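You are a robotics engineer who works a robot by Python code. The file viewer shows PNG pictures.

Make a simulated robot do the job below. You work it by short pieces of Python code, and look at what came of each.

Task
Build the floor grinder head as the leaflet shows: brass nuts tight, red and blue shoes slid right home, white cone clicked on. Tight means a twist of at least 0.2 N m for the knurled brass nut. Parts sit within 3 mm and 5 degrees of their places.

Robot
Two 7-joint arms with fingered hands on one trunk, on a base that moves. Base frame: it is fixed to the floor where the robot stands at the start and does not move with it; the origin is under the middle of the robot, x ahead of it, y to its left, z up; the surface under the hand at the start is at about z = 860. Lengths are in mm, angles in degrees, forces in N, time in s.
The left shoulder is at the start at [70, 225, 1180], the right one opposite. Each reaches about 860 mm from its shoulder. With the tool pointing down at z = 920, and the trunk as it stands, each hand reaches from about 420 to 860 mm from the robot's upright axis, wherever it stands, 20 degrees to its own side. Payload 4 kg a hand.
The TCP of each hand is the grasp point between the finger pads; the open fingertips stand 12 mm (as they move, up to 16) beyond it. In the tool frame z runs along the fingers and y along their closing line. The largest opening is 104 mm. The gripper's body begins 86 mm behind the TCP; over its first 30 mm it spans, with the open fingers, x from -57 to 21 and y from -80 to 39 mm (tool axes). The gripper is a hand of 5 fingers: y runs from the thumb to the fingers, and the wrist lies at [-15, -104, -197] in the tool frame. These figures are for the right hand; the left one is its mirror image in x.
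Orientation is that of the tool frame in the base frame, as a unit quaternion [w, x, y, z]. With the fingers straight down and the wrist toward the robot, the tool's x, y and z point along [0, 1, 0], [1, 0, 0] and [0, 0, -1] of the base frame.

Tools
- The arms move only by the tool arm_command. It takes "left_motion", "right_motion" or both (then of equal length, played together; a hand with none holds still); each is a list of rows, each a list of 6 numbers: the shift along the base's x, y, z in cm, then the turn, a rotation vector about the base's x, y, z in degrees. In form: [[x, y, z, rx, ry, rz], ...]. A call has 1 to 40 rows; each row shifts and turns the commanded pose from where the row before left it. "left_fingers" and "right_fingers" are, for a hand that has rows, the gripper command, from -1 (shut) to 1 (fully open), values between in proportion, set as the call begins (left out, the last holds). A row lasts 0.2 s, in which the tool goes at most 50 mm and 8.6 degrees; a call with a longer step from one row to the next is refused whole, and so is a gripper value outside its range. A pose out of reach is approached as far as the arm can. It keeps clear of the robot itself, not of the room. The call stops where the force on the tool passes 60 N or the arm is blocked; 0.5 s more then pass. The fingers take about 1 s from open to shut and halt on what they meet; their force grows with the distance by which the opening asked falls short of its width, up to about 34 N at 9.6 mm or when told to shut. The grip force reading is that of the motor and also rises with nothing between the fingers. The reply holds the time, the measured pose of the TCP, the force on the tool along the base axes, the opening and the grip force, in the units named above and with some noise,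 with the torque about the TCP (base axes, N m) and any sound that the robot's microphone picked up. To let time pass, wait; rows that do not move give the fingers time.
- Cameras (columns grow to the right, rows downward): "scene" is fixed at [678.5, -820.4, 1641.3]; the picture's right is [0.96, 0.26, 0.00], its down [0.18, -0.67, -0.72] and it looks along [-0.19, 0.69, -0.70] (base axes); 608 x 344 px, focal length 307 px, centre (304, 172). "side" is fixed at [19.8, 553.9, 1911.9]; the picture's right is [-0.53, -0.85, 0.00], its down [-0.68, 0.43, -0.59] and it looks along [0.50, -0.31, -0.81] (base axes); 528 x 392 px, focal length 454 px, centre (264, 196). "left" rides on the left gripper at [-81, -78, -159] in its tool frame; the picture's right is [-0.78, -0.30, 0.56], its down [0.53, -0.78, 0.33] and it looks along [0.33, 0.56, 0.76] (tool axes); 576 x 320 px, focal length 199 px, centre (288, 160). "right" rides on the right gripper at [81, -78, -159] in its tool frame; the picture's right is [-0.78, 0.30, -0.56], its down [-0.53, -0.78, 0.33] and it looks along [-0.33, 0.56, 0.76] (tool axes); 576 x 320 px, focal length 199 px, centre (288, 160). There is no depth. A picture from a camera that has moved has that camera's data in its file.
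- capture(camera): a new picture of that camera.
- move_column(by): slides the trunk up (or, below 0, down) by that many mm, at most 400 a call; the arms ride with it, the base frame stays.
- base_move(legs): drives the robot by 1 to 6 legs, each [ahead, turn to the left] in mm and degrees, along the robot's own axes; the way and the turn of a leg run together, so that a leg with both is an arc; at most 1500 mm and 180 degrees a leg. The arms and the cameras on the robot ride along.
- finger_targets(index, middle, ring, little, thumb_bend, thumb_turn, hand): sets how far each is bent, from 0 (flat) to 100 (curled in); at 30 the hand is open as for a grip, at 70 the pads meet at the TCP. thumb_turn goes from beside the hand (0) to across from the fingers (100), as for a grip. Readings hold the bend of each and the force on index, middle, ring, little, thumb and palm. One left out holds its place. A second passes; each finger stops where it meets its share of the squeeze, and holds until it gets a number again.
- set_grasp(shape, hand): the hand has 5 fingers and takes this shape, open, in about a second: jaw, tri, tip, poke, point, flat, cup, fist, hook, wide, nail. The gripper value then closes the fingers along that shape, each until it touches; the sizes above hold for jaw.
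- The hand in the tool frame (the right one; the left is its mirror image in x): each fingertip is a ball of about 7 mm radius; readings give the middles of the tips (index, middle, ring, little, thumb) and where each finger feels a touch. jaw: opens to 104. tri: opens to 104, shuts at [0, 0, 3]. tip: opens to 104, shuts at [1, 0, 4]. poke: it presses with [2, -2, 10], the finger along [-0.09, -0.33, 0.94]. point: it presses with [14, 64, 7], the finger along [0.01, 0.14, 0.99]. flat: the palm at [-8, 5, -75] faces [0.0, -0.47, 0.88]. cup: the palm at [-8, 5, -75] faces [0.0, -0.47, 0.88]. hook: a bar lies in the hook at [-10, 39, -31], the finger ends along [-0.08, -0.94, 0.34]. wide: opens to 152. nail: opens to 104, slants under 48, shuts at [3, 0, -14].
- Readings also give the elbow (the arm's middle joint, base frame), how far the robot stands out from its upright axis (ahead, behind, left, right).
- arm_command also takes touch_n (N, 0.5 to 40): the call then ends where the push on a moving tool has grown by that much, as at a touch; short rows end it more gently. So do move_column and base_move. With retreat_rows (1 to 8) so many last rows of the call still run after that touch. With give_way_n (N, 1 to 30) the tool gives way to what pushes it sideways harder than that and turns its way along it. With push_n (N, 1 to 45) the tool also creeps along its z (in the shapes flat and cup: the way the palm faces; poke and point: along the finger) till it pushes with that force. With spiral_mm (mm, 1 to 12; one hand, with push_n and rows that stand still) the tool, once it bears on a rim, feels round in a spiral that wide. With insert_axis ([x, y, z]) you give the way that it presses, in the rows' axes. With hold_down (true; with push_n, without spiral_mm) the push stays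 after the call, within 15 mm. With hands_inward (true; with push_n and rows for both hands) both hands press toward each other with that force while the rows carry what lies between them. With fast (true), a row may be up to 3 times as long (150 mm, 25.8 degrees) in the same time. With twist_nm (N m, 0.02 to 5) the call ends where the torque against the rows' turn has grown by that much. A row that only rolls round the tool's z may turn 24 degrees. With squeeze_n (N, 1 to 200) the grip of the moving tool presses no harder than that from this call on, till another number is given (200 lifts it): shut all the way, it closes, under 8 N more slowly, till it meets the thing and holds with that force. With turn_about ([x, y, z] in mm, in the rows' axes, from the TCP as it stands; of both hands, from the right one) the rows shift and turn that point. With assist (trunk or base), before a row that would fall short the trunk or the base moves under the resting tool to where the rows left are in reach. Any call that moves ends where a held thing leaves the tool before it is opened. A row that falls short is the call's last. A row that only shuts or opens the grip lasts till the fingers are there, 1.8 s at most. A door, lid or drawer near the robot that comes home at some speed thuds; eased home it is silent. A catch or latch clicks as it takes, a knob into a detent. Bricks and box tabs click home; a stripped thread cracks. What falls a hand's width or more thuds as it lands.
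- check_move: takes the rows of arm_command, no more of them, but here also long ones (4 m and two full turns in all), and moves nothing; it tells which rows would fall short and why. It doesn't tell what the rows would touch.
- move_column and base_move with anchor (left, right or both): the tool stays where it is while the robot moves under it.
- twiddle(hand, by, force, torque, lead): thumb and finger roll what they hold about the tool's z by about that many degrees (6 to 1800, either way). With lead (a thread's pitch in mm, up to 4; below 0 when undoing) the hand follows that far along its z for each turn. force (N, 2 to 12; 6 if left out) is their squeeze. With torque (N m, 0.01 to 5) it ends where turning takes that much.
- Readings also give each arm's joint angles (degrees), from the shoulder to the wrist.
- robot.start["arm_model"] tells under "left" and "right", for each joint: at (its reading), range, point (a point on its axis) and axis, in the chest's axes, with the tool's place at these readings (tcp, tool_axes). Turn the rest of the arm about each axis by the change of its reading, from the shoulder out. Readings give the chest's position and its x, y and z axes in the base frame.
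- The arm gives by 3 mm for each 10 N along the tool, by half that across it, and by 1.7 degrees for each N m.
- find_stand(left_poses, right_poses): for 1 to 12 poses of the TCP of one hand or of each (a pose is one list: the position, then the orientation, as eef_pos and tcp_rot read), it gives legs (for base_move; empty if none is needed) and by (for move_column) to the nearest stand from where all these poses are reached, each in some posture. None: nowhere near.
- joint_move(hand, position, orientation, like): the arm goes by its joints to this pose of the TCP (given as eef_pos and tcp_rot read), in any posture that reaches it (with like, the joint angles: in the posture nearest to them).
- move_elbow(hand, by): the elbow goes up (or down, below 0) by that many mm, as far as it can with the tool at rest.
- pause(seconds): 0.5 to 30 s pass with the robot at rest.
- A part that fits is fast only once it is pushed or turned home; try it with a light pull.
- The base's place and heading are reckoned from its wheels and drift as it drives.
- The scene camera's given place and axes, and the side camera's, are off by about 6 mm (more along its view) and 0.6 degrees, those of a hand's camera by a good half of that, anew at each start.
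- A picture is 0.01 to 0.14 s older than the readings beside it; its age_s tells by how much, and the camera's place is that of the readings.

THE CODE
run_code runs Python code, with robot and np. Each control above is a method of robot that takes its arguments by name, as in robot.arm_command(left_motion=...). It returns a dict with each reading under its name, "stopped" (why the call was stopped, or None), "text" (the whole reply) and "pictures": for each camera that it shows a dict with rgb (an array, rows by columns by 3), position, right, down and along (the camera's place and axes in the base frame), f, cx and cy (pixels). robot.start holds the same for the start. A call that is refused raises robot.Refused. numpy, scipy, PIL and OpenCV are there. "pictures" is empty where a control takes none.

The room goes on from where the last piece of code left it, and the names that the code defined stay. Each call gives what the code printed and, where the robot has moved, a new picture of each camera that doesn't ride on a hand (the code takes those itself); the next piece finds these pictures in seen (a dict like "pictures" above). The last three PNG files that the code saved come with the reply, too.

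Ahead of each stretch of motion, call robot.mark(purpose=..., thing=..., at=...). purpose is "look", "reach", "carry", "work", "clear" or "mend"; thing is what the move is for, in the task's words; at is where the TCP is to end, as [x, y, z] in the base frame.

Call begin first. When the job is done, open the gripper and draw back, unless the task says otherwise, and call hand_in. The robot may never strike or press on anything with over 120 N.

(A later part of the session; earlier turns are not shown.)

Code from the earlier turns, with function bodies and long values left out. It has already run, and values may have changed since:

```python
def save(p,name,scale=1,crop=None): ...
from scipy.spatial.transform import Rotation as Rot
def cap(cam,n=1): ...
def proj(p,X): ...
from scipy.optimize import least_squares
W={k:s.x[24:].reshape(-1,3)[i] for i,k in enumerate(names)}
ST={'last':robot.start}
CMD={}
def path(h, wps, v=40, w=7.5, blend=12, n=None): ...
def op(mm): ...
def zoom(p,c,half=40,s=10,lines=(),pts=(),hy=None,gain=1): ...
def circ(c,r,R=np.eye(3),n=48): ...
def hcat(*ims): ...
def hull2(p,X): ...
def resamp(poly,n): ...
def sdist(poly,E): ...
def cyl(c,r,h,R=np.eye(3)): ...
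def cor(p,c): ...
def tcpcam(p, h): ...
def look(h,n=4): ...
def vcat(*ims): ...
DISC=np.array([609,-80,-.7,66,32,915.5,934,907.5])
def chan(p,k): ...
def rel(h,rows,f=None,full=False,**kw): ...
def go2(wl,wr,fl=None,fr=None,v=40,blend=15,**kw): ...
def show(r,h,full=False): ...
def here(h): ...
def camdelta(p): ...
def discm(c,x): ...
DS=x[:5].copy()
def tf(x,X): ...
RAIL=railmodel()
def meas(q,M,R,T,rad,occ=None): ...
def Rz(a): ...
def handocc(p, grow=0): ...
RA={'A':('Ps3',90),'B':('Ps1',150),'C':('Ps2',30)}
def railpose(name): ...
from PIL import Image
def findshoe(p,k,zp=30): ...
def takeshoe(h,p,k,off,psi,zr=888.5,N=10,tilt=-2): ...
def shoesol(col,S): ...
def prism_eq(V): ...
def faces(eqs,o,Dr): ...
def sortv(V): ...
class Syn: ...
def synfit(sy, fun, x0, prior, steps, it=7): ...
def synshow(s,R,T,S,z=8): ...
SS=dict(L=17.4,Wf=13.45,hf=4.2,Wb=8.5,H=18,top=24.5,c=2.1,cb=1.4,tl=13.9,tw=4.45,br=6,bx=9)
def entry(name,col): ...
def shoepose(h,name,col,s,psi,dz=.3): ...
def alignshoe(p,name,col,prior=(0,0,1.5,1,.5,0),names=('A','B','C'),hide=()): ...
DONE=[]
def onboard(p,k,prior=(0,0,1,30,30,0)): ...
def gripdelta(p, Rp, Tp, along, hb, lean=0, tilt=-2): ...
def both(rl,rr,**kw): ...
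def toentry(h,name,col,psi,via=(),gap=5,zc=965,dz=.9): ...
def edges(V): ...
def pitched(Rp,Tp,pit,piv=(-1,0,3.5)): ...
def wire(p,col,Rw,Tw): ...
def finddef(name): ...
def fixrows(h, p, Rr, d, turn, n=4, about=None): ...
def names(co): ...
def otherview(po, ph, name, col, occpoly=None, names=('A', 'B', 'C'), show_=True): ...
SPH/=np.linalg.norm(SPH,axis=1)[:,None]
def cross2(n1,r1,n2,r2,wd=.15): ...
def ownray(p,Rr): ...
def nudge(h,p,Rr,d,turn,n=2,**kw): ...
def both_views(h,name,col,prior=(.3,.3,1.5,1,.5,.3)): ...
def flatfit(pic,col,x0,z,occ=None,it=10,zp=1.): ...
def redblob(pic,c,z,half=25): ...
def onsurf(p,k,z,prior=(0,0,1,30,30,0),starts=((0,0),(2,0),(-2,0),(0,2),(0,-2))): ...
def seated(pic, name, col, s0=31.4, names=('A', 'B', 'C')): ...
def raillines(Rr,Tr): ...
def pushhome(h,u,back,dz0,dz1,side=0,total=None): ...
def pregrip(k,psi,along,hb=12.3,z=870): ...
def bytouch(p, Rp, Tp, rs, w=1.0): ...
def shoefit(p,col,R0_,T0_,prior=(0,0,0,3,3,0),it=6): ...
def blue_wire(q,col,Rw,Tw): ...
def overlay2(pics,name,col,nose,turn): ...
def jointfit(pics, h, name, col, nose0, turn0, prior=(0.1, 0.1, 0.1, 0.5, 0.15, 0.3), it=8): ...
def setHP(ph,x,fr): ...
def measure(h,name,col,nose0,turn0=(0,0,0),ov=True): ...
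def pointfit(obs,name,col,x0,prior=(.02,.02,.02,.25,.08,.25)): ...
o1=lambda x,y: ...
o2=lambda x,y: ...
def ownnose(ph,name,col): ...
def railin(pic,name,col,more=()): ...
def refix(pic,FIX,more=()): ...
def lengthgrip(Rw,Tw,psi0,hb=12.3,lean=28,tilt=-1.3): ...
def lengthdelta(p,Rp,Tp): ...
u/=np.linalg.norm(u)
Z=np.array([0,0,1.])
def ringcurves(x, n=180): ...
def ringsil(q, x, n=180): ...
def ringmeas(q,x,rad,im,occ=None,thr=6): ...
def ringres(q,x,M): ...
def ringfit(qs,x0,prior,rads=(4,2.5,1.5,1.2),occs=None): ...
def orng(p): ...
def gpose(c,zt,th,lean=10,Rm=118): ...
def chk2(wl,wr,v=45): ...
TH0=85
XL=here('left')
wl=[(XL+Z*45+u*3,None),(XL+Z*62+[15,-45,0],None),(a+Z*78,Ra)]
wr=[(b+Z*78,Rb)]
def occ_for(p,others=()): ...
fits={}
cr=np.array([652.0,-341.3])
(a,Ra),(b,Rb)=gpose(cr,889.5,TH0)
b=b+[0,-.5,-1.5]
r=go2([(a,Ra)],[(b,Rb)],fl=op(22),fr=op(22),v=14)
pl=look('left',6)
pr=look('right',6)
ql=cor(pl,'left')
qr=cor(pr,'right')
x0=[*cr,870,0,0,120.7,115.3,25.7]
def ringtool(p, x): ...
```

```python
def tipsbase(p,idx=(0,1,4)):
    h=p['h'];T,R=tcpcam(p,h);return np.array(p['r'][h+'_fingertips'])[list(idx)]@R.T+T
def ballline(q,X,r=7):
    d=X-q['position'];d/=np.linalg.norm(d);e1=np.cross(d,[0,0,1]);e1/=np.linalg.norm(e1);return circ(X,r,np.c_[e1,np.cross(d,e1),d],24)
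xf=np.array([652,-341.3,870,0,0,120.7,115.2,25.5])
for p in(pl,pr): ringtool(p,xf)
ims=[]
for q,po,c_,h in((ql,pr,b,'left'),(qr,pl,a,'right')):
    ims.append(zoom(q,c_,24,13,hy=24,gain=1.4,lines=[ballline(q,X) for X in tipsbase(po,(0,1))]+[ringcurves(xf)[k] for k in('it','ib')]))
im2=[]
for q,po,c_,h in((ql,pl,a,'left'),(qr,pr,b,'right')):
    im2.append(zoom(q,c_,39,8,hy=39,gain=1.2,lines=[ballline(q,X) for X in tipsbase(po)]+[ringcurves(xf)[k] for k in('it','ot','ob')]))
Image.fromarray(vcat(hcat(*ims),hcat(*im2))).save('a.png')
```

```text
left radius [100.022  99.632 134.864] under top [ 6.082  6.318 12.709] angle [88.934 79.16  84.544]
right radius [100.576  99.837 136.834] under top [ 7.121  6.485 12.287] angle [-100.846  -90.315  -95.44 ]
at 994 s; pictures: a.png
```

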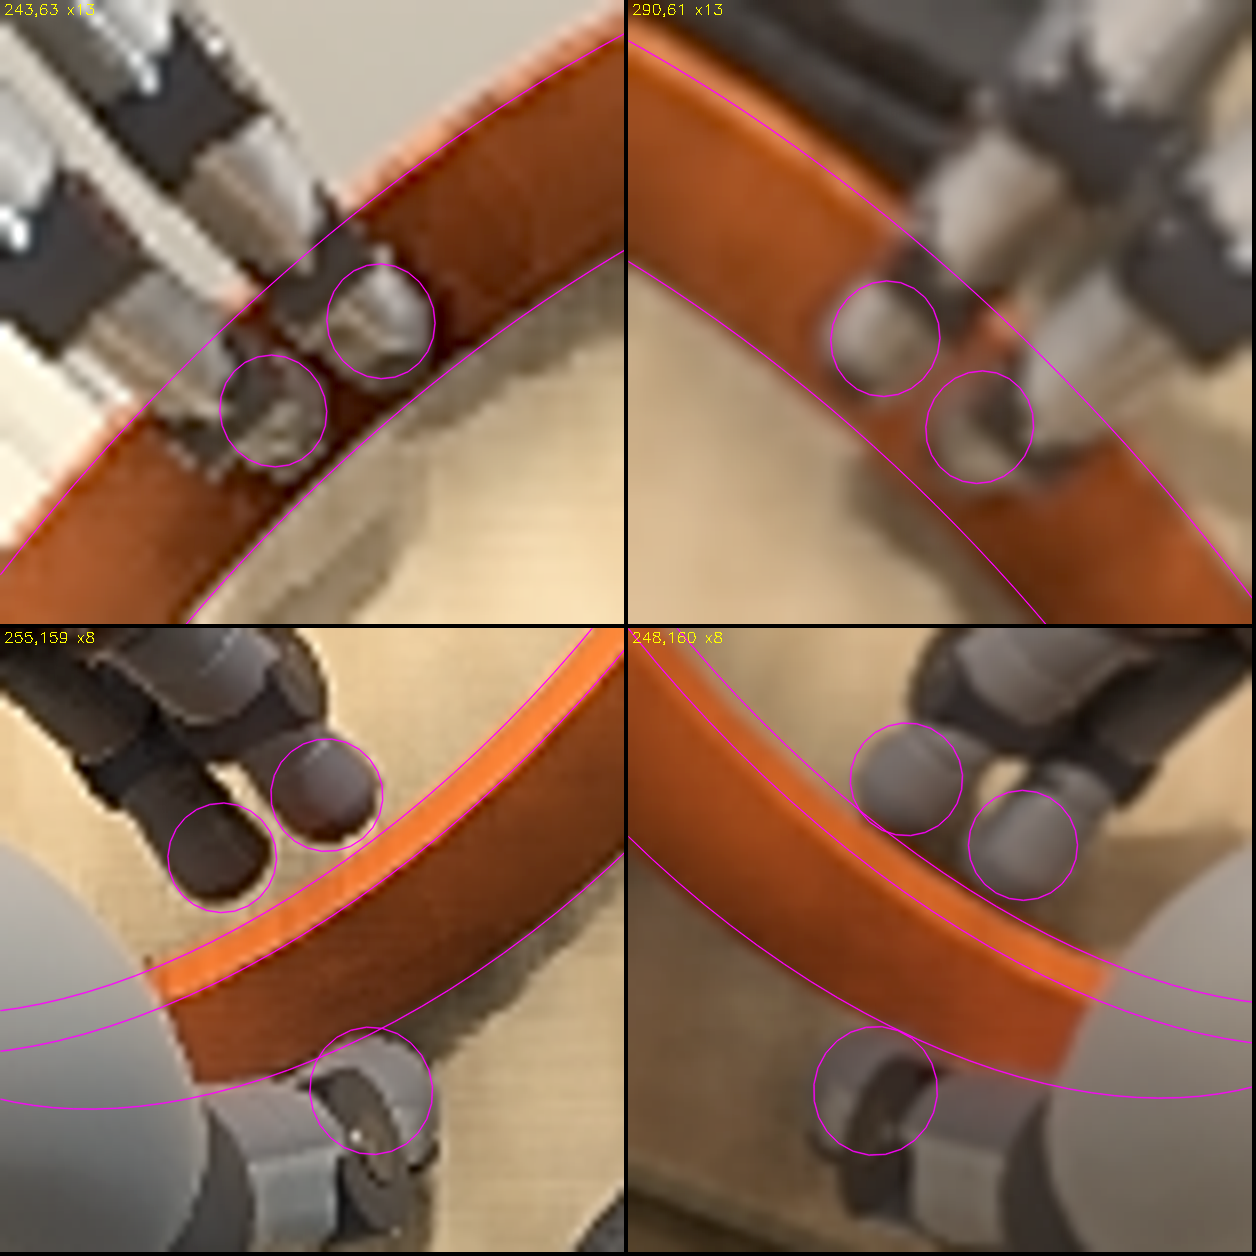

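```python
robot.mark(purpose='reach',thing='orange ring',at=[float(v) for v in a-Z])
r=both([[0,0,-.7],[0,0,0],[0,0,0]],[[0,0,-1.3],[0,0,0],[0,0,0]],left_fingers=-1,right_fingers=-1,squeeze_n=10)
for i in range(2):
    if min(r['left_finger_force'],r['right_finger_force'])>6: break
    r=robot.pause(seconds=.5);ST['last']=r
    for h in('left','right'): show(r,h,True)
pl=look('left',4);pr=look('right',4);ql=cor(pl,'left');qr=cor(pr,'right')
for p,q in((pl,ql),(pr,qr)):
    fits[p['h']]=ringfit([q],xf,[.01,.01,.05,1,1,30,.3,.3],occs=[occ_for(p)]);ringtool(p,fits[p['h']])
Image.fromarray(hcat(*[zoom(q,c_,60,5,hy=60) for c_,q in((a,ql),(b,qr))])).save('a.png')
```

```text
t 994.8 left pos [663.2, -224.1, 889.4] yaw -95.2 zax [-0.02 -0.18] F [-0.7, -0.5, 1.4] T [0.04, 0.01, 0.02] w 0.0 gf 10.6 | stop: 
    ['left_mean force: [0.12, -0.47, 0.83]', 'left_touch: [[-8.1, 1.3, 3.9], [9.0, 2.7, 3.3], -, -, [-1.3, -3.1, 5.5]]']
    tips [[-9.1, 7.1, 5.4], [9.1, 8.0, 3.7], [25.3, -6.6, -55.1], [35.8, -7.8, -61.5], [0.1, -8.7, 2.9]] ff [1.9, 1.4, 0.0, 0.1, 2.5, 0.0] 
    q [72.8, -9.5, -81.2, 45.4, 107.1, -53.3, -54.8] elbow [494.1, 149.1, 1094.2]
t 994.8 right pos [642.1, -459.9, 887.3] yaw 84.8 zax [0.018 0.169] F [-0.8, -0.3, -0.2] T [0.03, -0.02, 0.0] w 0.1 gf 10.0 | stop: 
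    ['right_mean force: [0.06, 0.57, 0.52]', 'right_touch: [[8.4, 2.5, 4.5], [-9.4, 2.0, 3.0], -, -, [-0.7, -3.2, 4.9]]']
    tips [[9.1, 6.8, 3.9], [-9.1, 7.0, 3.9], [-24.9, -7.2, -56.8], [-36.7, -8.2, -63.7], [-0.1, -8.0, 2.7]] ff [3.0, 2.4, 0.0, 0.0, 5.1, 0.0] 
    q [58.9, 59.1, -55.9, 48.2, 120.0, -93.2, -100.7] elbow [349.5, -498.6, 1100.4]
ring [ 651.464 -342.36   867.73    -0.487    0.185  120.7    114.733   25.431] 0.12 [192]
left radius [111.193 110.801 126.912] under top [6.631 4.817 6.93 ] angle [88.885 79.476 84.224]
ring [ 652.744 -339.114  865.527    0.547   -0.097  120.7    114.959   26.301] 0.17 [184]
right radius [112.549 112.431 127.025] under top [5.882 5.826 6.997] angle [-99.523 -90.244 -94.869]
at 995 s; pictures: scene, side, a.png
```

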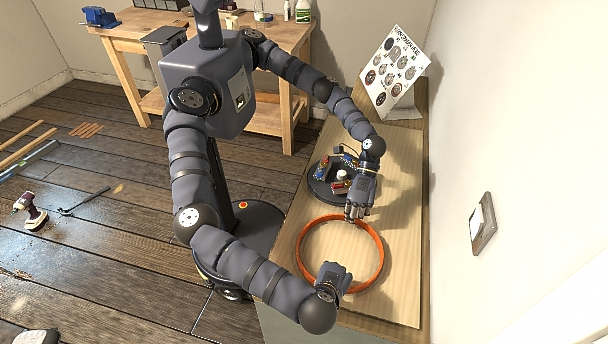

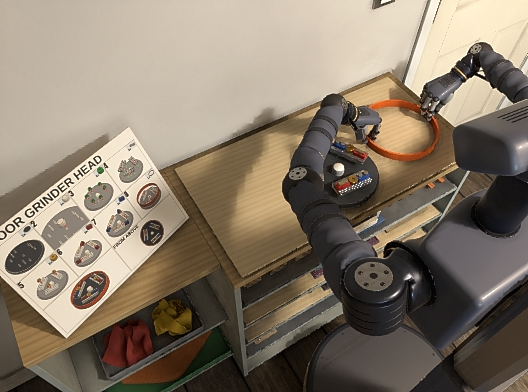

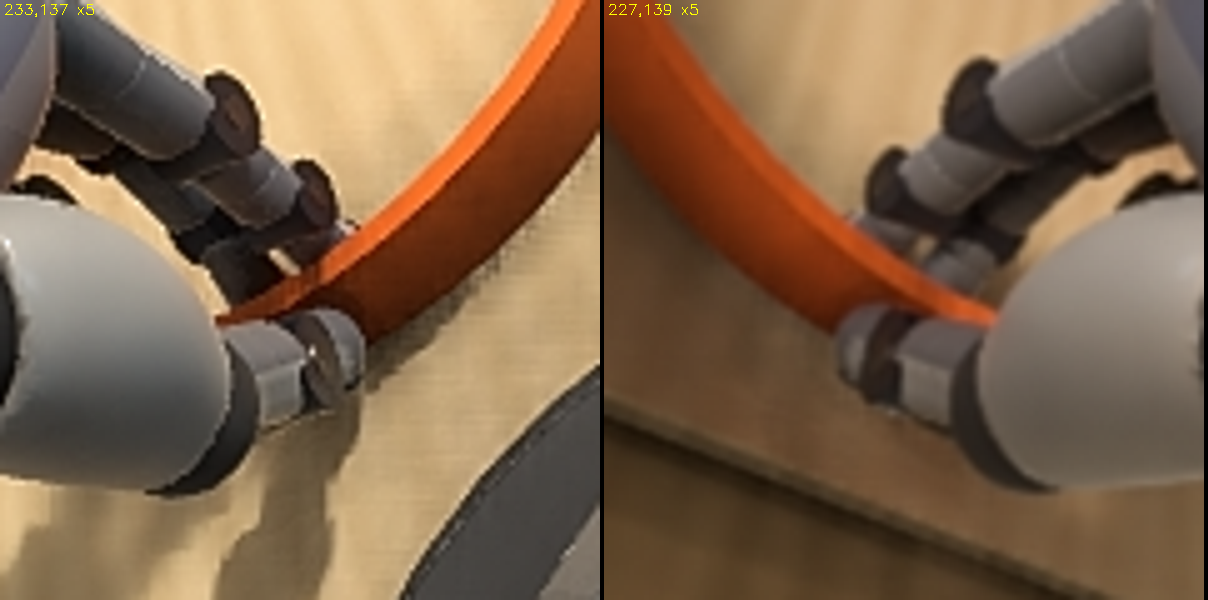

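```python
robot.mark(purpose='carry',thing='orange ring',at=[float(v) for v in here('left')+Z*25])
rows=[[0,0,0],[0,0,0],[0,0,2],[0,0,4],[0,0,6],[0,0,7],[0,0,6]]
r=both(rows,rows,left_fingers=-1,right_fingers=-1,squeeze_n=17)
pl=look('left',4);pr=look('right',4);ql=cor(pl,'left');qr=cor(pr,'right')
for p,q in((pl,ql),(pr,qr)):
    fits[p['h']]=ringfit([q],fits[p['h']]+np.r_[0,0,25,np.zeros(5)],[.01,.01,.05,.2,.2,30,.3,.3],occs=[occ_for(p)]);ringtool(p,fits[p['h']])
Image.fromarray(hcat(*[zoom(q,here(h),60,5,hy=60) for h,q in(('left',ql),('right',qr))])).save('a.png')
```

```text
t 996.6 left pos [663.5, -223.7, 913.9] yaw -95.2 zax [-0.018 -0.179] F [-0.1, 1.6, -1.7] T [0.0, -0.02, 0.01] w 1.0 gf 16.9 | stop: 
    ['left_touch: [[-8.2, 0.6, 2.7], [8.6, 1.9, 2.2], -, -, [-1.1, -2.6, 2.9]]']
    tips [[-9.1, 4.2, 3.5], [7.9, 5.8, 3.6], [25.1, -5.0, -65.6], [36.5, -4.6, -70.5], [0.0, -7.9, 1.4]] ff [7.1, 7.4, 0.0, 0.0, 15.7, 0.1] 
    q [75.4, -8.6, -82.3, 47.5, 108.6, -53.5, -52.6] elbow [500.7, 158.1, 1110.0]
t 996.6 right pos [641.6, -458.6, 913.2] yaw 84.8 zax [0.02  0.167] F [-0.6, -1.9, -0.6] T [0.0, 0.04, 0.01] w 0.1 gf 16.4 | stop: 
    ['right_touch: [[7.9, 2.7, 3.7], [-10.0, 1.6, 3.6], -, -, [-1.2, -1.9, 4.3]]']
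    tips [[8.3, 7.5, 4.0], [-9.0, 5.6, 4.2], [-25.4, -5.1, -64.6], [-36.5, -5.4, -70.7], [0.5, -7.3, 3.6]] ff [8.2, 7.3, 0.0, 0.1, 16.6, 0.0] 
    q [61.2, 60.7, -57.3, 50.6, 121.1, -93.8, -98.3] elbow [345.1, -505.2, 1112.8]
ring [ 650.292 -341.781  892.797   -0.79    -0.313  120.7    114.27    25.125] 0.13 [191]
left radius [114.561 113.108 126.598] under top [5.265 5.273 5.299] angle [88.655 80.084 84.174]
ring [ 652.225 -337.039  892.309    0.682   -0.629  120.7    115.129   26.643] 0.09 [182]
right radius [112.291 114.195 126.67 ] under top [6.589 7.196 8.549] angle [-99.433 -90.676 -95.43 ]
at 997 s; pictures: scene, side, a.png
```

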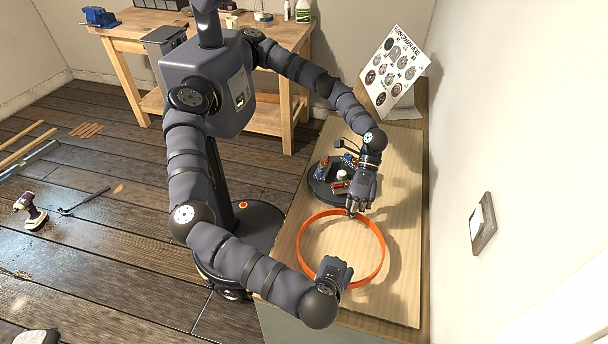

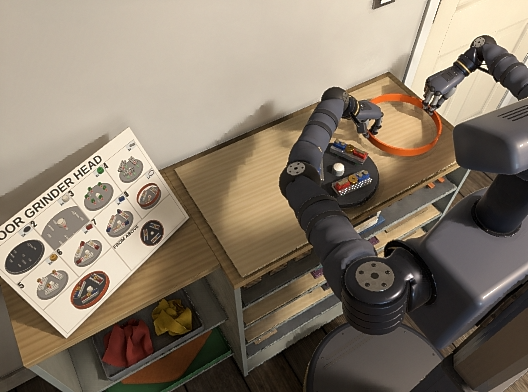

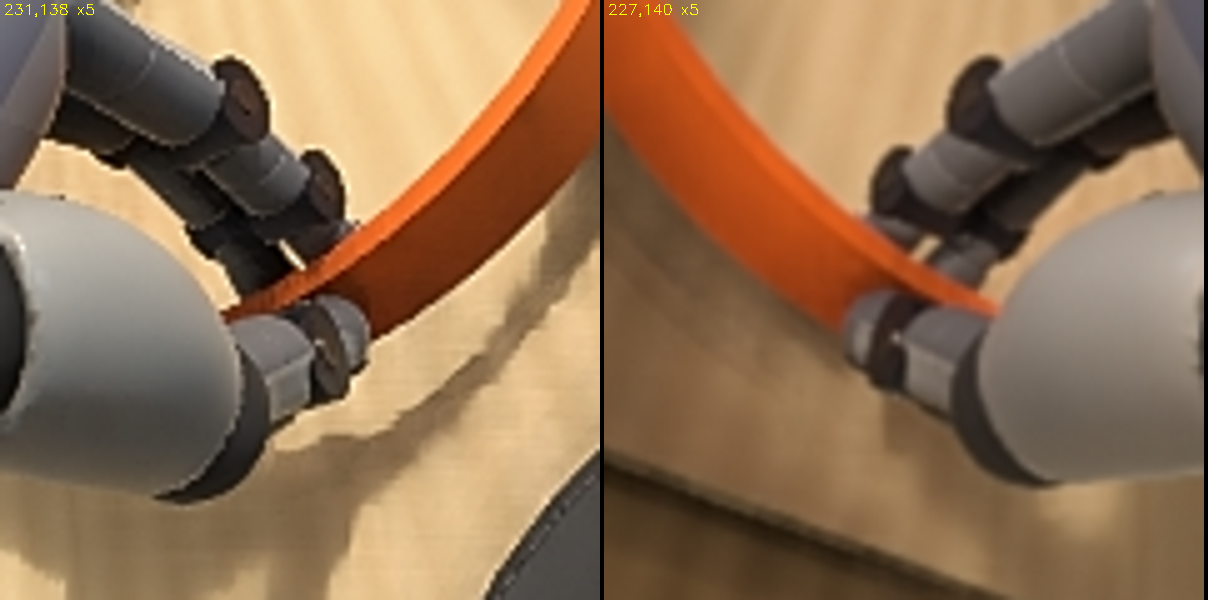

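```python
def ringrows(c0,wps,v=22,w=3.5,blend=16):
    # both hands ride on the ring: its middle goes through wps [(xyz, turn about z)]
    CMD['ring']=[np.array(c0,float),np.eye(3)];rows,_=path('ring',[(X,Rz(al)) for X,al in wps],v,w,blend);del CMD['ring']
    c=np.array(c0,float);al=0;P={h:here(h)-c for h in('left','right')};prev={h:here(h) for h in P};out={h:[] for h in P}
    for row in rows:
        c=c+np.array(row[:3])*10;al+=row[5]
        for h in P:
            X=c+Rz(al)@P[h];out[h].append([*(X-prev[h]),0,0,row[5]]);prev[h]=X
    return out['left'],out['right'],prev
c0=np.array([651.5,-340.3,894.0]);cd=np.array([606.5,-63.5])
rl,rr,end=ringrows(c0,[(c0+[0,2,42],0),(c0+[-6,42,68],-3),([cd[0]+3,cd[1]-22,962],-26),([*cd,948],-28.7),([*cd,907],-28.7)],blend=9)
print(len(rl),end);print(np.round(np.cumsum(np.array(rl)[:,:3]+np.array(rr)[:,:3],0)/2+c0))
f_=lambda rows:[[float(v) for v in np.r_[np.array(x[:3])/10,x[3:]]] for x in rows]
ck=robot.check_move(left_motion=f_(rl),right_motion=f_(rr));print(ck['text'][:500])
```

```text
19 {'left': array([673.02 ,  33.013, 926.9  ]), 'right': array([ 541.006, -162.512,  926.2  ])}
[[ 651. -340.  904.]
 [ 651. -339.  923.]
 [ 650. -331.  940.]
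 [ 648. -314.  952.]
 [ 645. -295.  961.]
 [ 641. -275.  962.]
 [ 638. -254.  962.]
 [ 634. -233.  962.]
 [ 631. -212.  962.]
 [ 627. -191.  962.]
 [ 623. -170.  962.]
 [ 620. -149.  962.]
 [ 616. -128.  962.]
 [ 613. -107.  962.]
 [ 609.  -86.  960.]
 [ 607.  -69.  950.]
 [ 606.  -64.  932.]
 [ 606.  -64.  915.]
 [ 606.  -64.  907.]]
every row is in reach
left fingertips at the last pose, as now bent (base frame): [[662.0, 34.0, 924.0], [675.0, 24.0, 925.0], [702.0, 33.0, 990.0], [712.0, 28.0, 995.0], [677.0, 40.0, 923.0]]
right fingertips at the last pose, as now bent (base frame): [[538.0, -152.0, 923.0], [552.0, -162.0, 923.0], [553.0, -190.0, 989.0], [562.0, -198.0, 995.0], [537.0, -168.0, 922.0]]
at 997 s; pictures: scene, side
```

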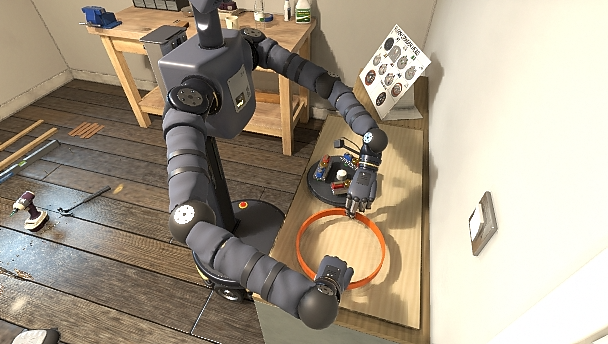

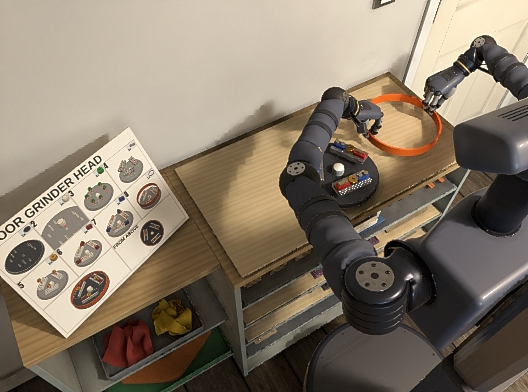

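```python
rl,rr,end=ringrows(c0,[(c0+[0,2,42],0),(c0+[-6,42,68],-3),([cd[0]+3,cd[1]-20,962],-26),([*cd,950],-28.7),([*cd,908],-28.7)],v=19,blend=9)
robot.mark(purpose='carry',thing='orange ring over the disc',at=[float(v) for v in end['left']])
r=both(rl,rr)
for h in('left','right'): show(r,h,True)
pl=look('left',6);pr=look('right',6);ql=cor(pl,'left');qr=cor(pr,'right')
save(pl,'a.png',2);save(pr,'b.png',2)
```

```text
t 1001.3 left pos [672.5, 32.5, 927.7] yaw -123.8 zax [-0.096 -0.152] F [0.3, 0.9, -1.3] T [0.02, 0.0, -0.01] w 0.9 gf 17.2 | stop: 
t 1001.3 right pos [541.0, -162.9, 927.6] yaw 56.4 zax [0.094 0.14 ] F [-0.3, 0.1, -0.5] T [0.0, -0.01, 0.01] w 0.1 gf 16.7 | stop: 
t 1001.3 left pos [672.5, 32.5, 927.7] yaw -123.8 zax [-0.096 -0.152] F [0.3, 0.9, -1.3] T [0.02, 0.0, -0.01] w 0.9 gf 17.2 | stop: 
    ['left_touch: [[-8.7, 0.7, 3.2], [8.5, 2.3, 2.7], -, -, [-0.4, -2.9, 2.4]]']
    tips [[-9.5, 5.7, 4.1], [7.9, 5.8, 3.6], [25.1, -3.9, -66.3], [36.5, -4.6, -70.5], [-1.4, -8.3, 2.3]] ff [7.0, 8.0, 0.1, 0.1, 15.6, 0.0] 
    q [76.1, 17.3, -76.0, 54.8, 120.9, -88.5, -88.7] elbow [500.2, 307.4, 1108.3]
t 1001.3 right pos [541.0, -162.9, 927.6] yaw 56.4 zax [0.094 0.14 ] F [-0.3, 0.1, -0.5] T [0.0, -0.01, 0.01] w 0.1 gf 16.7 | stop: 
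    ['right_touch: [[8.4, 2.6, 3.9], [-10.7, 2.3, 3.1], -, -, [-0.8, -1.6, 3.6]]']
    tips [[8.3, 7.5, 4.0], [-9.0, 5.6, 4.2], [-25.4, -5.1, -64.6], [-36.5, -5.4, -70.7], [0.5, -7.3, 3.6]] ff [8.3, 7.9, 0.1, 0.0, 16.7, 0.0] 
    q [53.5, 71.7, -65.8, 130.2, 74.7, -42.1, 0.1] elbow [291.7, -529.0, 1113.9]
at 1001 s; pictures: scene, side, a.png, b.png
```

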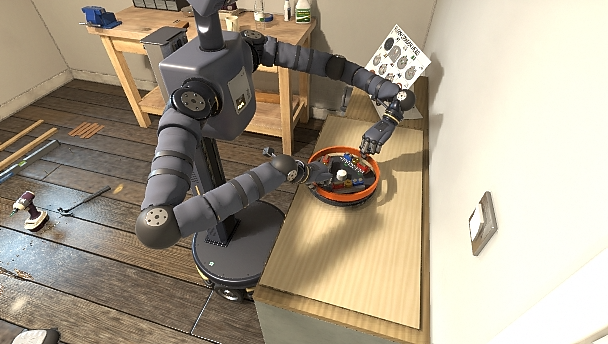

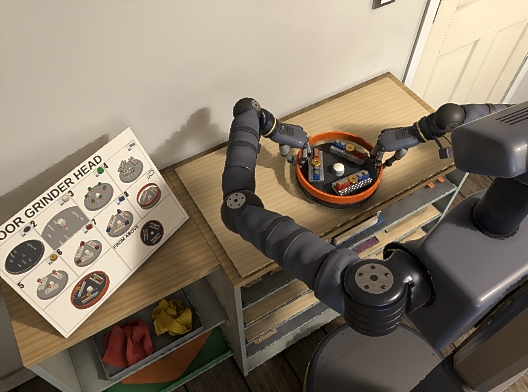

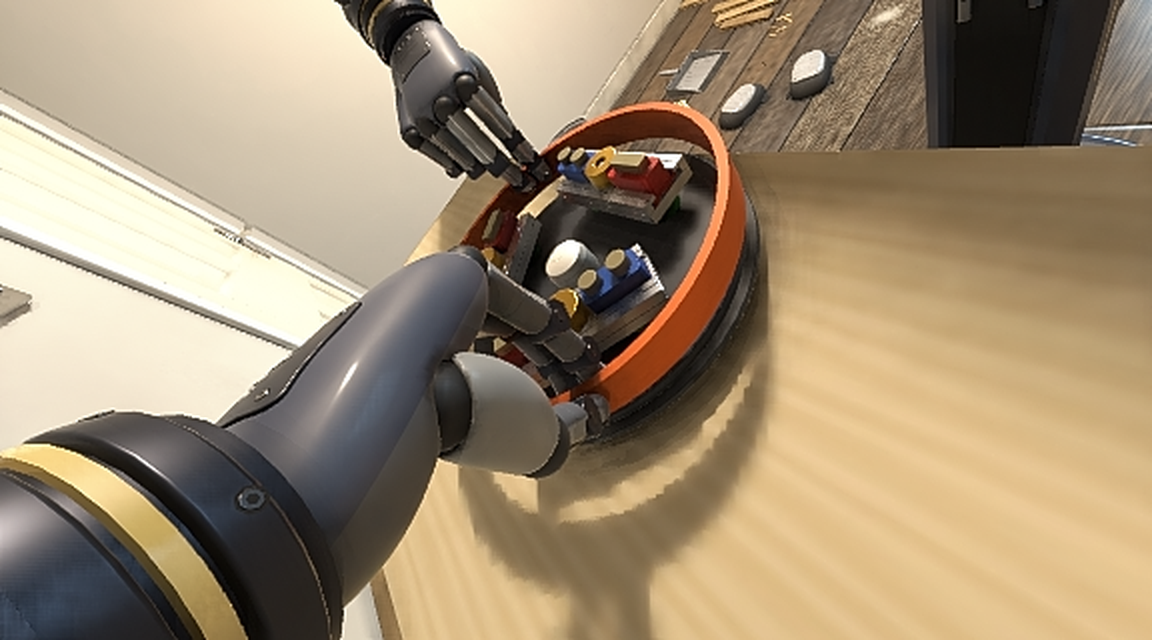

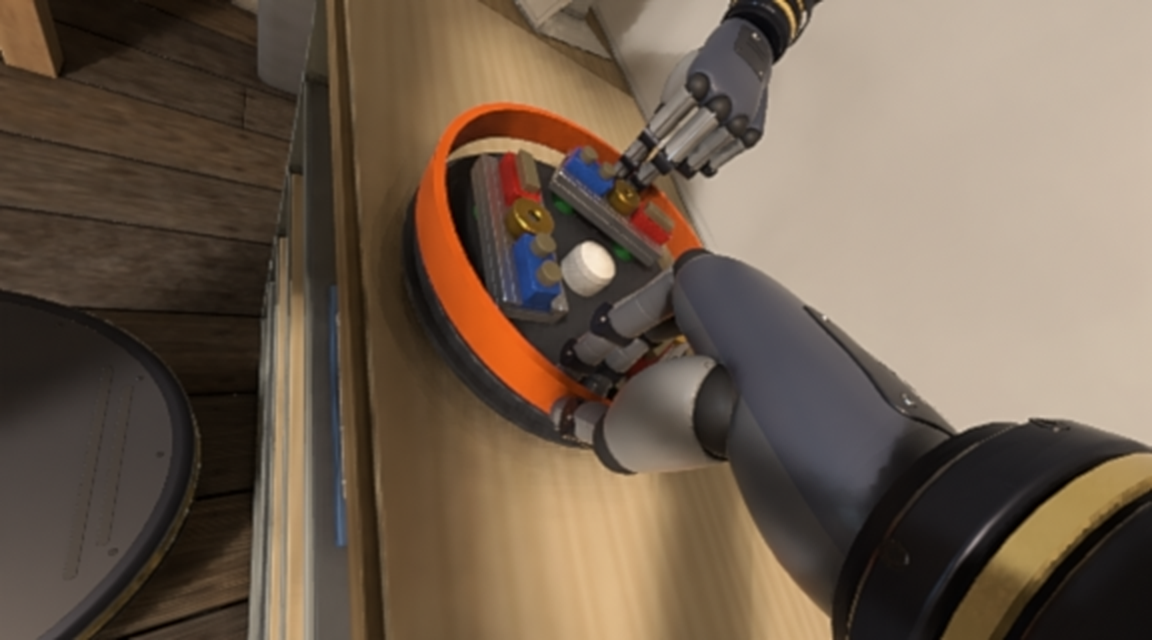

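```python
def ringmask(q,x,grow=1.0):
    C=ringcurves(x);Ho=hull2(q,np.r_[C['ob'],C['ot']]);Ha=hull2(q,C['it']);Hb=hull2(q,C['ib'])
    return lambda uv:(sdist(Ho,uv)<grow)&(np.maximum(sdist(Ha,uv),sdist(Hb,uv))>-grow)
def solids():
    S=[np.vstack(shoesol(c_,SS))@Rz(entry(n,c_)[2]).T+entry(n,c_)[0]+entry(n,c_)[1]*31.5 for n,c_ in set(DONE)]
    return S+[cyl([*W[RA[n][0]][:2],935],12.5,12) for n in 'ABC']
def handsol(p):
    h=p['h'];T,R=tcpcam(p,h);tp=np.array(p['r'][h+'_fingertips']);sg=1 if h=='left' else -1
    caps=lambda a,b,r_:np.vstack([np.array(a)+r_*SPH,np.array(b)+r_*SPH])@R.T+T
    S=[caps(tp[4],tp[4]+[0,-10,-24],9),caps(tp[4]+[0,-10,-24],[0,-45,-55],13),caps([0,-42,-55],[0,-40,-95],25),caps([0,25,-70],[40*sg,20,-70],20)]
    for f in tp[:2]: S+=[caps(f,f+[0,9,-13],8.5),caps(f+[0,9,-13],[f[0],30,-32],10),caps([f[0],30,-32],[f[0],28,-75],11)]
    return S
def hullmask(q,S,g=1.):
    Hs=[hull2(q,X) for X in S if ((X-q['position'])@q['along']).min()>10]
    return lambda uv:np.any([sdist(H,uv)<g for H in Hs],0)
def ringvsdisc(p,q,xr0,others,own=True):
    ho=handocc(p,2) if own else (lambda uv,f=True:np.zeros(len(uv),bool))
    hm=hullmask(q,others);sm=hullmask(q,solids(),2.5)
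    xr_=ringfit([q],xr0,[.02,.02,.05,.3,.3,30,1,1],occs=[lambda uv:ho(uv,True)|hm(uv)|sm(uv)])
    rm=ringmask(q,xr_,1.5);sm=hullmask(q,solids(),1.5)
    RS_=[np.vstack(RAIL['sol'])@railpose(n)[0].T+railpose(n)[1] for n in 'ABC'];rsm=hullmask(q,RS_,1.5)
    occ=lambda uv:ho(uv,True)|hm(uv)|sm(uv)|rm(uv)
    DMs=discm(DISC[:2],DS);x=np.array([-1.3,1.7,0,0,0,1.])
    def pf(x,nm):
        R,T=railpose(nm);return Rot.from_rotvec(np.radians(x[3:6])).as_matrix()@R,tf(x,T)
    for rad in(3,2,1.5,1.2):
        Er=edges(chan(q,'wood'),*resamp(hull2(q,tf(x,DMs)),200),rad,1,5)[0];Er=Er[~(occ(Er)|rsm(Er))]
        ms=[meas(q,RAIL,*pf(x,nm),rad,occ) for nm in 'ABC'] if own else []
        def f(z):
            r=[sdist(hull2(q,tf(z,DMs)),Er)] if len(Er) else []
            for nm,(i,u1,n1) in zip('ABC',ms):
                R,T=pf(z,nm)
                if len(i): r.append(.7*((proj(q,RAIL['E'][i,:3]@R.T+T)-u1)*n1).sum(1))
            return np.concatenate(r+[z*np.array([.05,.05,.4 if own else 5,3,3,.3])])
        s=least_squares(f,x,loss='cauchy',f_scale=.5);x=s.x
    cd_=tf(x,[*DISC[:2],894.5]);print('  disc',cd_,x[3:],len(Er),[len(m[0]) for m in ms],' ring-disc',xr_[:3]-cd_,'tilt',xr_[3:5]-x[3:5])
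    L=[ringcurves(xr_)[k] for k in('ob','it')]+[tf(x,circ([*DISC[:2],DS[1]],DS[0],n=90)),tf(x,circ([*DISC[:2],DS[4]],DS[2],n=90))]
    return xr_,cd_,L
def ringall(xr0,pl,pr):
    out=[];ims=[];pS=cap('scene',6);pD=cap('side',6)
    for p,q,oth,own in((pl,cor(pl,'left'),handsol(pr),True),(pr,cor(pr,'right'),handsol(pl),True),(pS,cor(pS,'scene'),handsol(pl)+handsol(pr),False),(pD,cor(pD,'side'),handsol(pl)+handsol(pr),False)):
        a_,b_,L=ringvsdisc(p,q,xr0,oth,own);out.append((a_,b_))
        ims.append(zoom(q,proj(q,np.r_[L[0],L[3]]).mean(0),100 if own else 50,3 if own else 6,hy=100 if own else 45,lines=L,gain=1.3))
    return out,vcat(hcat(*ims[:2]),hcat(*ims[2:]))
out,im=ringall([*cd,908,0,0,120.7,115,25.7],pl,pr);Image.fromarray(im).save('a.png')
```

```text
ring [605.489 -64.192 907.767  -0.583   0.053 120.7   114.273  25.746] 0.23 [159]
  disc [604.038 -65.909 892.828] [-0.6   -0.004  1.364] 44 [90, 36, 30]  ring-disc [ 1.45   1.717 14.939] tilt [0.017 0.057]
ring [604.21  -67.517 911.997  -0.681   0.153 120.7   114.889  25.179] 0.29 [149]
  disc [606.666 -62.135 893.628] [0.121 0.161 1.54 ] 68 [59, 81, 0]  ring-disc [-2.457 -5.382 18.369] tilt [-0.802 -0.008]
ring [606.283 -78.507 921.064  -0.394  -1.074 120.7   113.081  25.712] 0.29 [234]
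  disc [607.721 -64.565 894.505] [0.038 0.003 0.15 ] 93 []  ring-disc [ -1.437 -13.942  26.559] tilt [-0.432 -1.076]
ring [607.03  -64.103 908.906  -0.816  -0.859 120.7   112.57   25.593] 0.21 [253]
  disc [607.081 -63.717 894.504] [ 0.028 -0.036  0.184] 89 []  ring-disc [-0.05  -0.386 14.402] tilt [-0.844 -0.823]
at 1001 s; pictures: a.png
```

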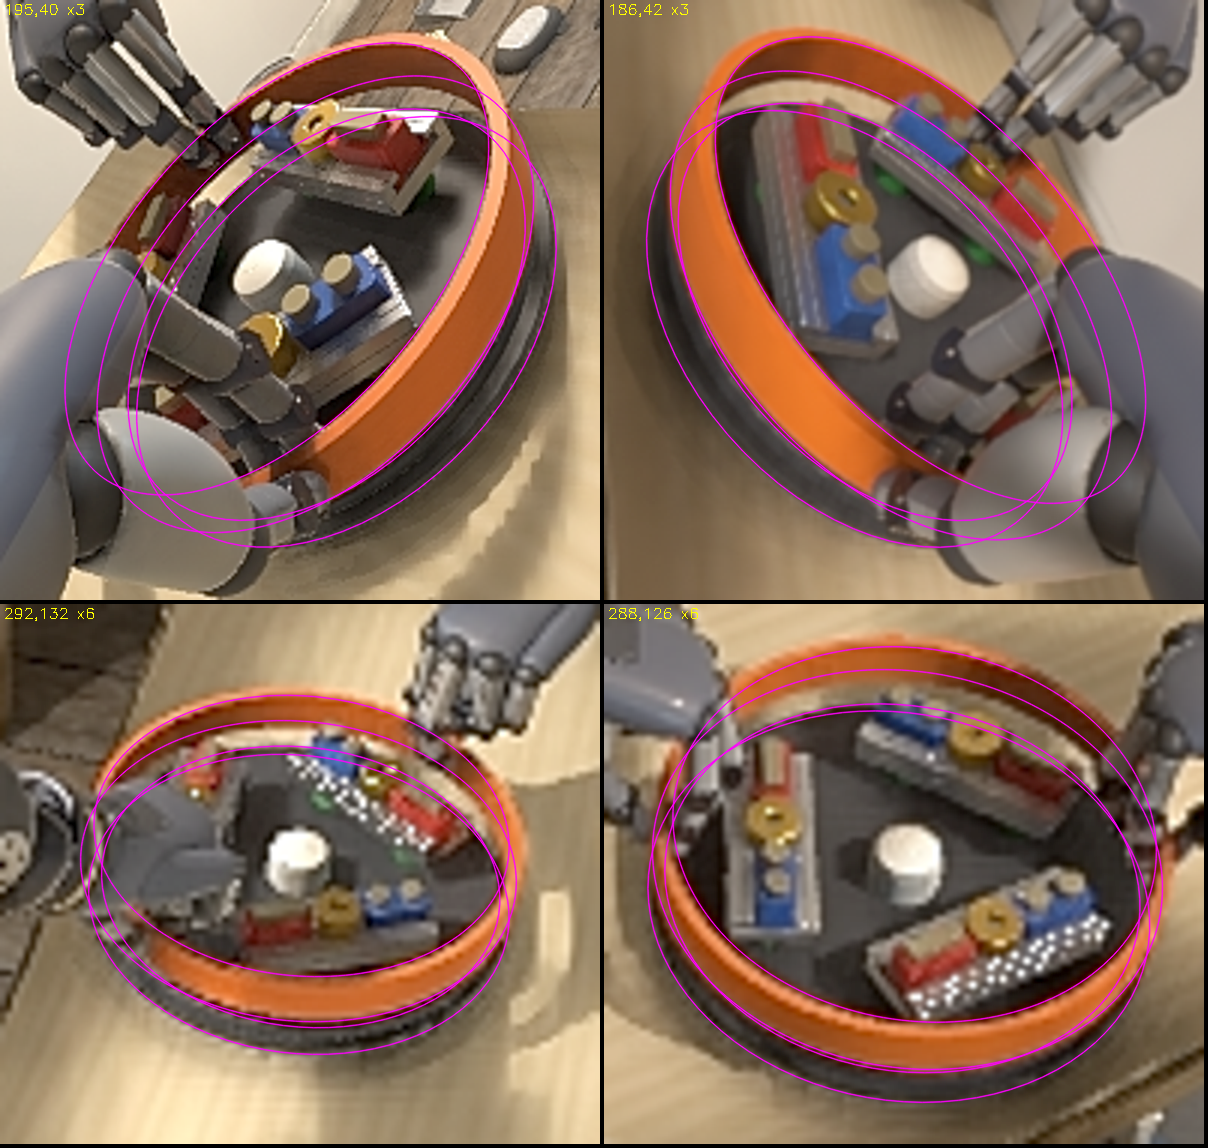

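```python
XL0,XR0=here('left'),here('right')
robot.mark(purpose='carry',thing='orange ring onto the disc',at=[float(v) for v in XL0-Z*23])
rows=[[-.4,.3,-3],[-.3,.2,-4],[0,0,-4]]+[[0,0,-2]]*5+[[0,0,-1.5]]*3
r=both(rows,rows,touch_n=4)
for h in('left','right'): show(r,h,True)
print(here('left')-XL0,here('right')-XR0)
pl=look('left',6);pr=look('right',6)
dz=(here('left')-XL0+here('right')-XR0)[2]/2
out,im=ringall([*cd,908+dz,0,0,120.7,115,25.7],pl,pr);Image.fromarray(im).save('a.png')
```

```text
t 1004.1 left pos [671.3, 33.3, 906.7] yaw -123.8 zax [-0.097 -0.154] F [0.3, 0.8, 0.7] T [-0.01, 0.01, 0.0] w 0.8 gf 17.5 | stop: stopped in row 11 (right hand): the force on the tool changed by as much as was asked; the commanded pose now 
t 1004.1 right pos [539.5, -164.4, 904.9] yaw 56.4 zax [0.094 0.14 ] F [-1.0, 1.3, 0.7] T [-0.01, 0.01, 0.01] w 0.1 gf 16.8 | stop: stopped in row 11 (right hand): the force on the tool changed by as much as was asked; the commanded pose now 
t 1004.1 left pos [671.3, 33.3, 906.7] yaw -123.8 zax [-0.097 -0.154] F [0.3, 0.8, 0.7] T [-0.01, 0.01, 0.0] w 0.8 gf 17.5 | stop: stopped in row 11 (right hand): the force on the tool changed by as much as was asked; the commanded pose now 
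    ['left_touch: [[-9.3, 1.3, 3.3], [7.9, 2.1, 3.1], -, -, [-0.7, -2.7, 2.5]]']
    tips [[-10.0, 6.0, 4.0], [7.8, 5.7, 4.4], [23.4, -3.9, -66.1], [39.0, -5.1, -70.3], [-1.4, -8.3, 2.3]] ff [7.3, 8.5, 0.0, 0.0, 15.5, 0.0] 
    q [74.0, 16.9, -75.9, 53.9, 119.7, -87.6, -90.5] elbow [493.9, 303.6, 1097.5]
t 1004.1 right pos [539.5, -164.4, 904.9] yaw 56.4 zax [0.094 0.14 ] F [-1.0, 1.3, 0.7] T [-0.01, 0.01, 0.01] w 0.1 gf 16.8 | stop: stopped in row 11 (right hand): the force on the tool changed by as much as was asked; the commanded pose now 
    ['right_touch: [[8.1, 2.7, 4.4], [-9.6, 2.2, 4.0], -, -, [-0.1, -3.0, 3.3]]']
    tips [[8.5, 7.4, 4.1], [-9.0, 5.6, 4.2], [-25.4, -5.1, -64.6], [-39.0, -6.2, -69.9], [0.5, -7.3, 3.6]] ff [10.7, 8.9, 0.0, 0.1, 17.3, 0.1] 
    q [50.8, 71.1, -67.1, 129.0, 71.8, -39.5, -0.5] elbow [290.5, -530.8, 1106.1]
[ -1.2   0.8 -21. ] [ -1.5  -1.5 -22.7]
ring [604.505 -65.221 885.675  -0.659   0.248 120.7   113.948  25.578] 0.2 [118]
  disc [601.383 -74.757 887.68 ] [-2.6    0.024  1.716] 0 [58, 60, 21]  ring-disc [ 3.122  9.535 -2.004] tilt [1.942 0.224]
ring [605.813 -63.98  885.416  -0.162  -0.026 120.7   114.277  26.188] 0.07 [114]
  disc [606.793 -64.535 893.283] [-0.15   0.035  0.118] 12 [68, 37, 0]  ring-disc [-0.98   0.555 -7.868] tilt [-0.012 -0.061]
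ring [605.652 -86.982 908.675  -0.983  -1.279 120.701 113.37   25.022] 0.35 [220]
  disc [612.062 -72.86  894.5  ] [ 0.002  0.001 -0.005] 7 []  ring-disc [ -6.41  -14.122  14.175] tilt [-0.985 -1.28 ]
ring [606.955 -64.696 884.542  -0.547  -0.526 120.7   112.15   26.229] 0.17 [227]
  disc [634.297 -37.566 894.5  ] [ 0.013 -0.01  -0.167] 44 []  ring-disc [-27.341 -27.131  -9.958] tilt [-0.56  -0.516]
at 1004 s; pictures: scene, side, a.png
```

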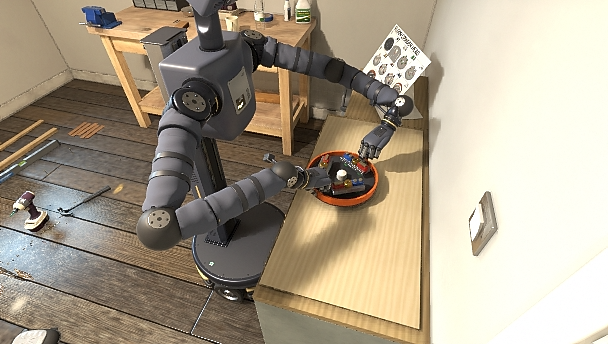

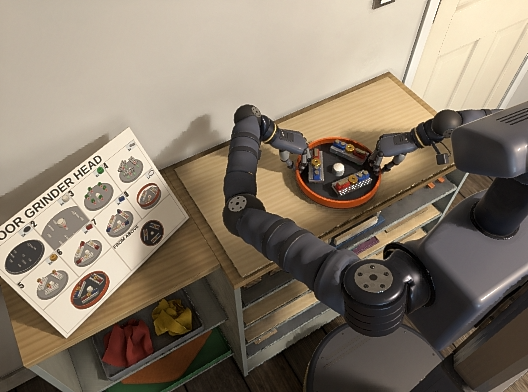

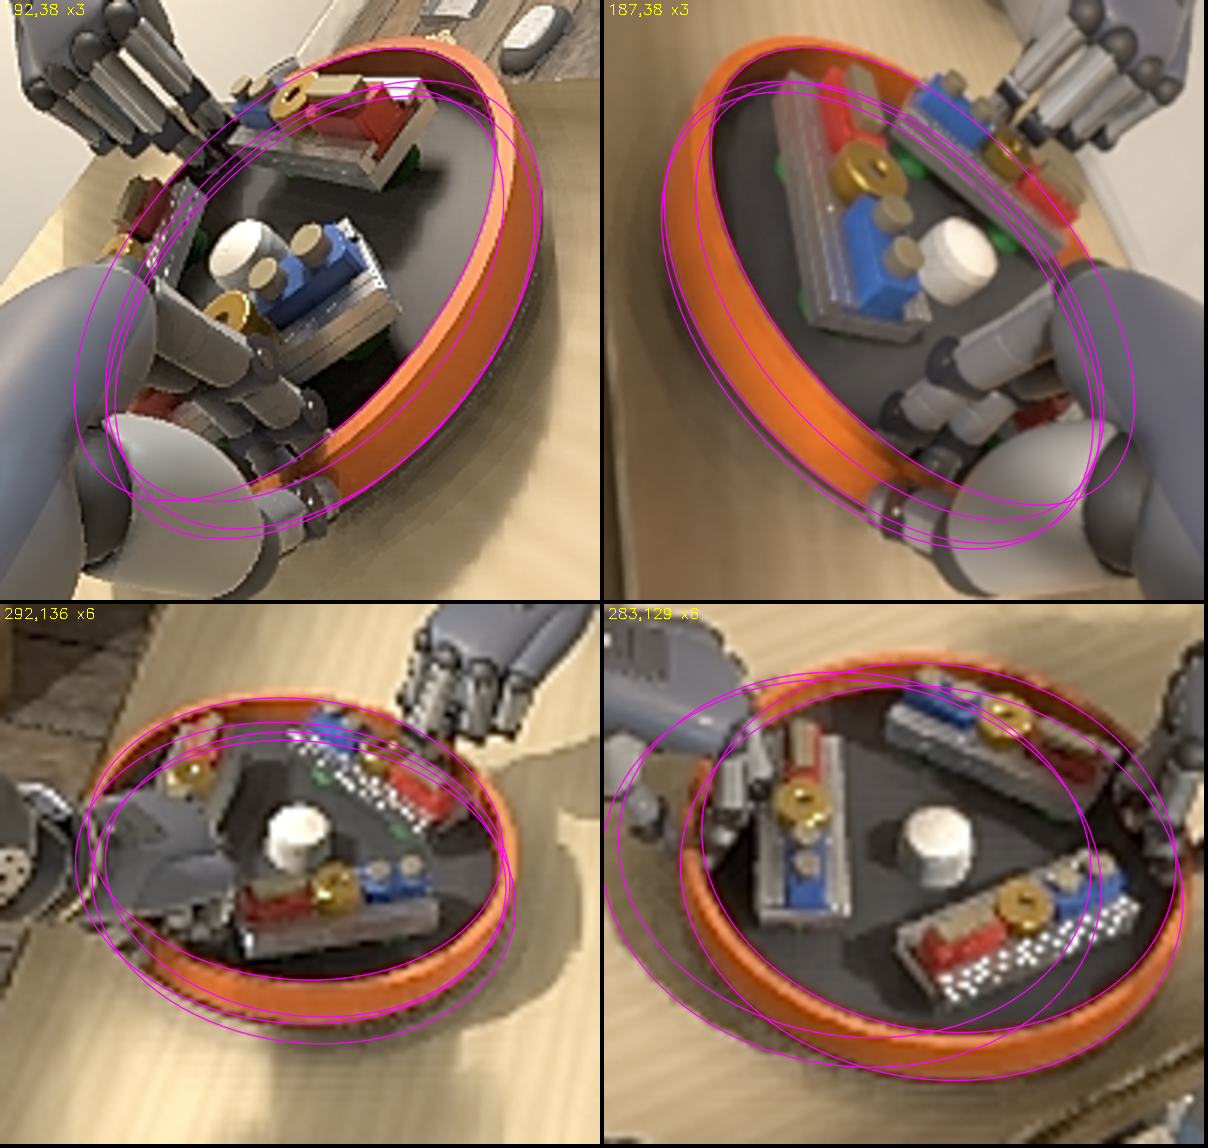

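```python
eR=np.array([np.cos(np.radians(56.3)),np.sin(np.radians(56.3)),0])
pl0,pr0=pl,pr
robot.mark(purpose='clear',thing='orange ring',at=[float(v) for v in here('left')+eR])
r=both([[0,0,0],list(eR*.5),list(eR*.5),[0,0,0]],[[0,0,0]]*4,left_fingers=op(15),right_fingers=op(15))
for h in('left','right'): show(r,h,True)
pl=look('left',8);pr=look('right',8)
xs=np.array([*cd,885,0,0,120.7,114.5,25.7])
for p,po in((pl,pr),(pr,pl)):
    q=cor(p,p['h']);ho=handocc(p,2);hm=hullmask(q,handsol(po));sm=hullmask(q,solids(),2.5)
    fits[p['h']]=ringfit([q],xs,[.02,.02,.05,.3,.3,30,1,1],occs=[lambda uv:ho(uv,True)|hm(uv)|sm(uv)])
Image.fromarray(vcat(hcat(zoom(pl0,[335,165],50,6,hy=55,gain=1.7),zoom(pr0,[245,170],50,6,hy=55,gain=1.7)),hcat(zoom(pl,[335,165],50,6,hy=55,gain=1.7),zoom(pr,[245,170],50,6,hy=55,gain=1.7)))).save('a.png')
```

```text
t 1006.2 left pos [671.2, 34.9, 910.4] yaw -123.8 zax [-0.099 -0.161] F [2.6, 3.1, 6.3] T [-0.33, 0.12, 0.02] w 13.4 gf 0.0 | stop: 
t 1006.2 right pos [540.1, -162.6, 905.3] yaw 56.4 zax [0.094 0.14 ] F [-0.7, 0.4, 0.6] T [0.01, 0.03, -0.02] w 13.9 gf 0.0 | stop: 
t 1006.2 left pos [671.2, 34.9, 910.4] yaw -123.8 zax [-0.099 -0.161] F [2.6, 3.1, 6.3] T [-0.33, 0.12, 0.02] w 13.4 gf 0.0 | stop: 
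    ['left_touch: [-, [8.6, 38.1, -7.8], -, -, -]']
    tips [[-8.0, 14.7, 4.1], [9.6, 13.9, 3.8], [24.9, -7.7, -55.8], [36.4, -8.0, -61.9], [-0.1, -14.8, 3.1]] ff [0.0, 0.6, 0.0, 0.0, 0.1, 0.0] 
    q [74.1, 17.1, -75.6, 53.6, 120.0, -87.9, -90.7] elbow [496.6, 305.0, 1096.0]
t 1006.2 right pos [540.1, -162.6, 905.3] yaw 56.4 zax [0.094 0.14 ] F [-0.7, 0.4, 0.6] T [0.01, 0.03, -0.02] w 13.9 gf 0.0 | stop: 
    tips [[8.2, 14.9, 4.0], [-8.7, 14.7, 3.9], [-25.1, -6.2, -55.3], [-37.0, -8.8, -62.6], [-0.6, -15.6, 3.0]] ff [0.0, 0.0, 0.0, 0.0, 0.1, 0.0] 
    q [50.7, 71.0, -67.1, 129.0, 71.6, -39.5, -0.3] elbow [290.5, -530.8, 1106.1]
ring [603.517 -65.857 885.194  -0.853   0.48  120.7   114.071  25.654] 0.17 [120]
ring [604.487 -66.458 886.228   0.018  -0.116 120.7   114.384  26.107] 0.08 [117]
at 1011 s; pictures: scene, side, a.png
```

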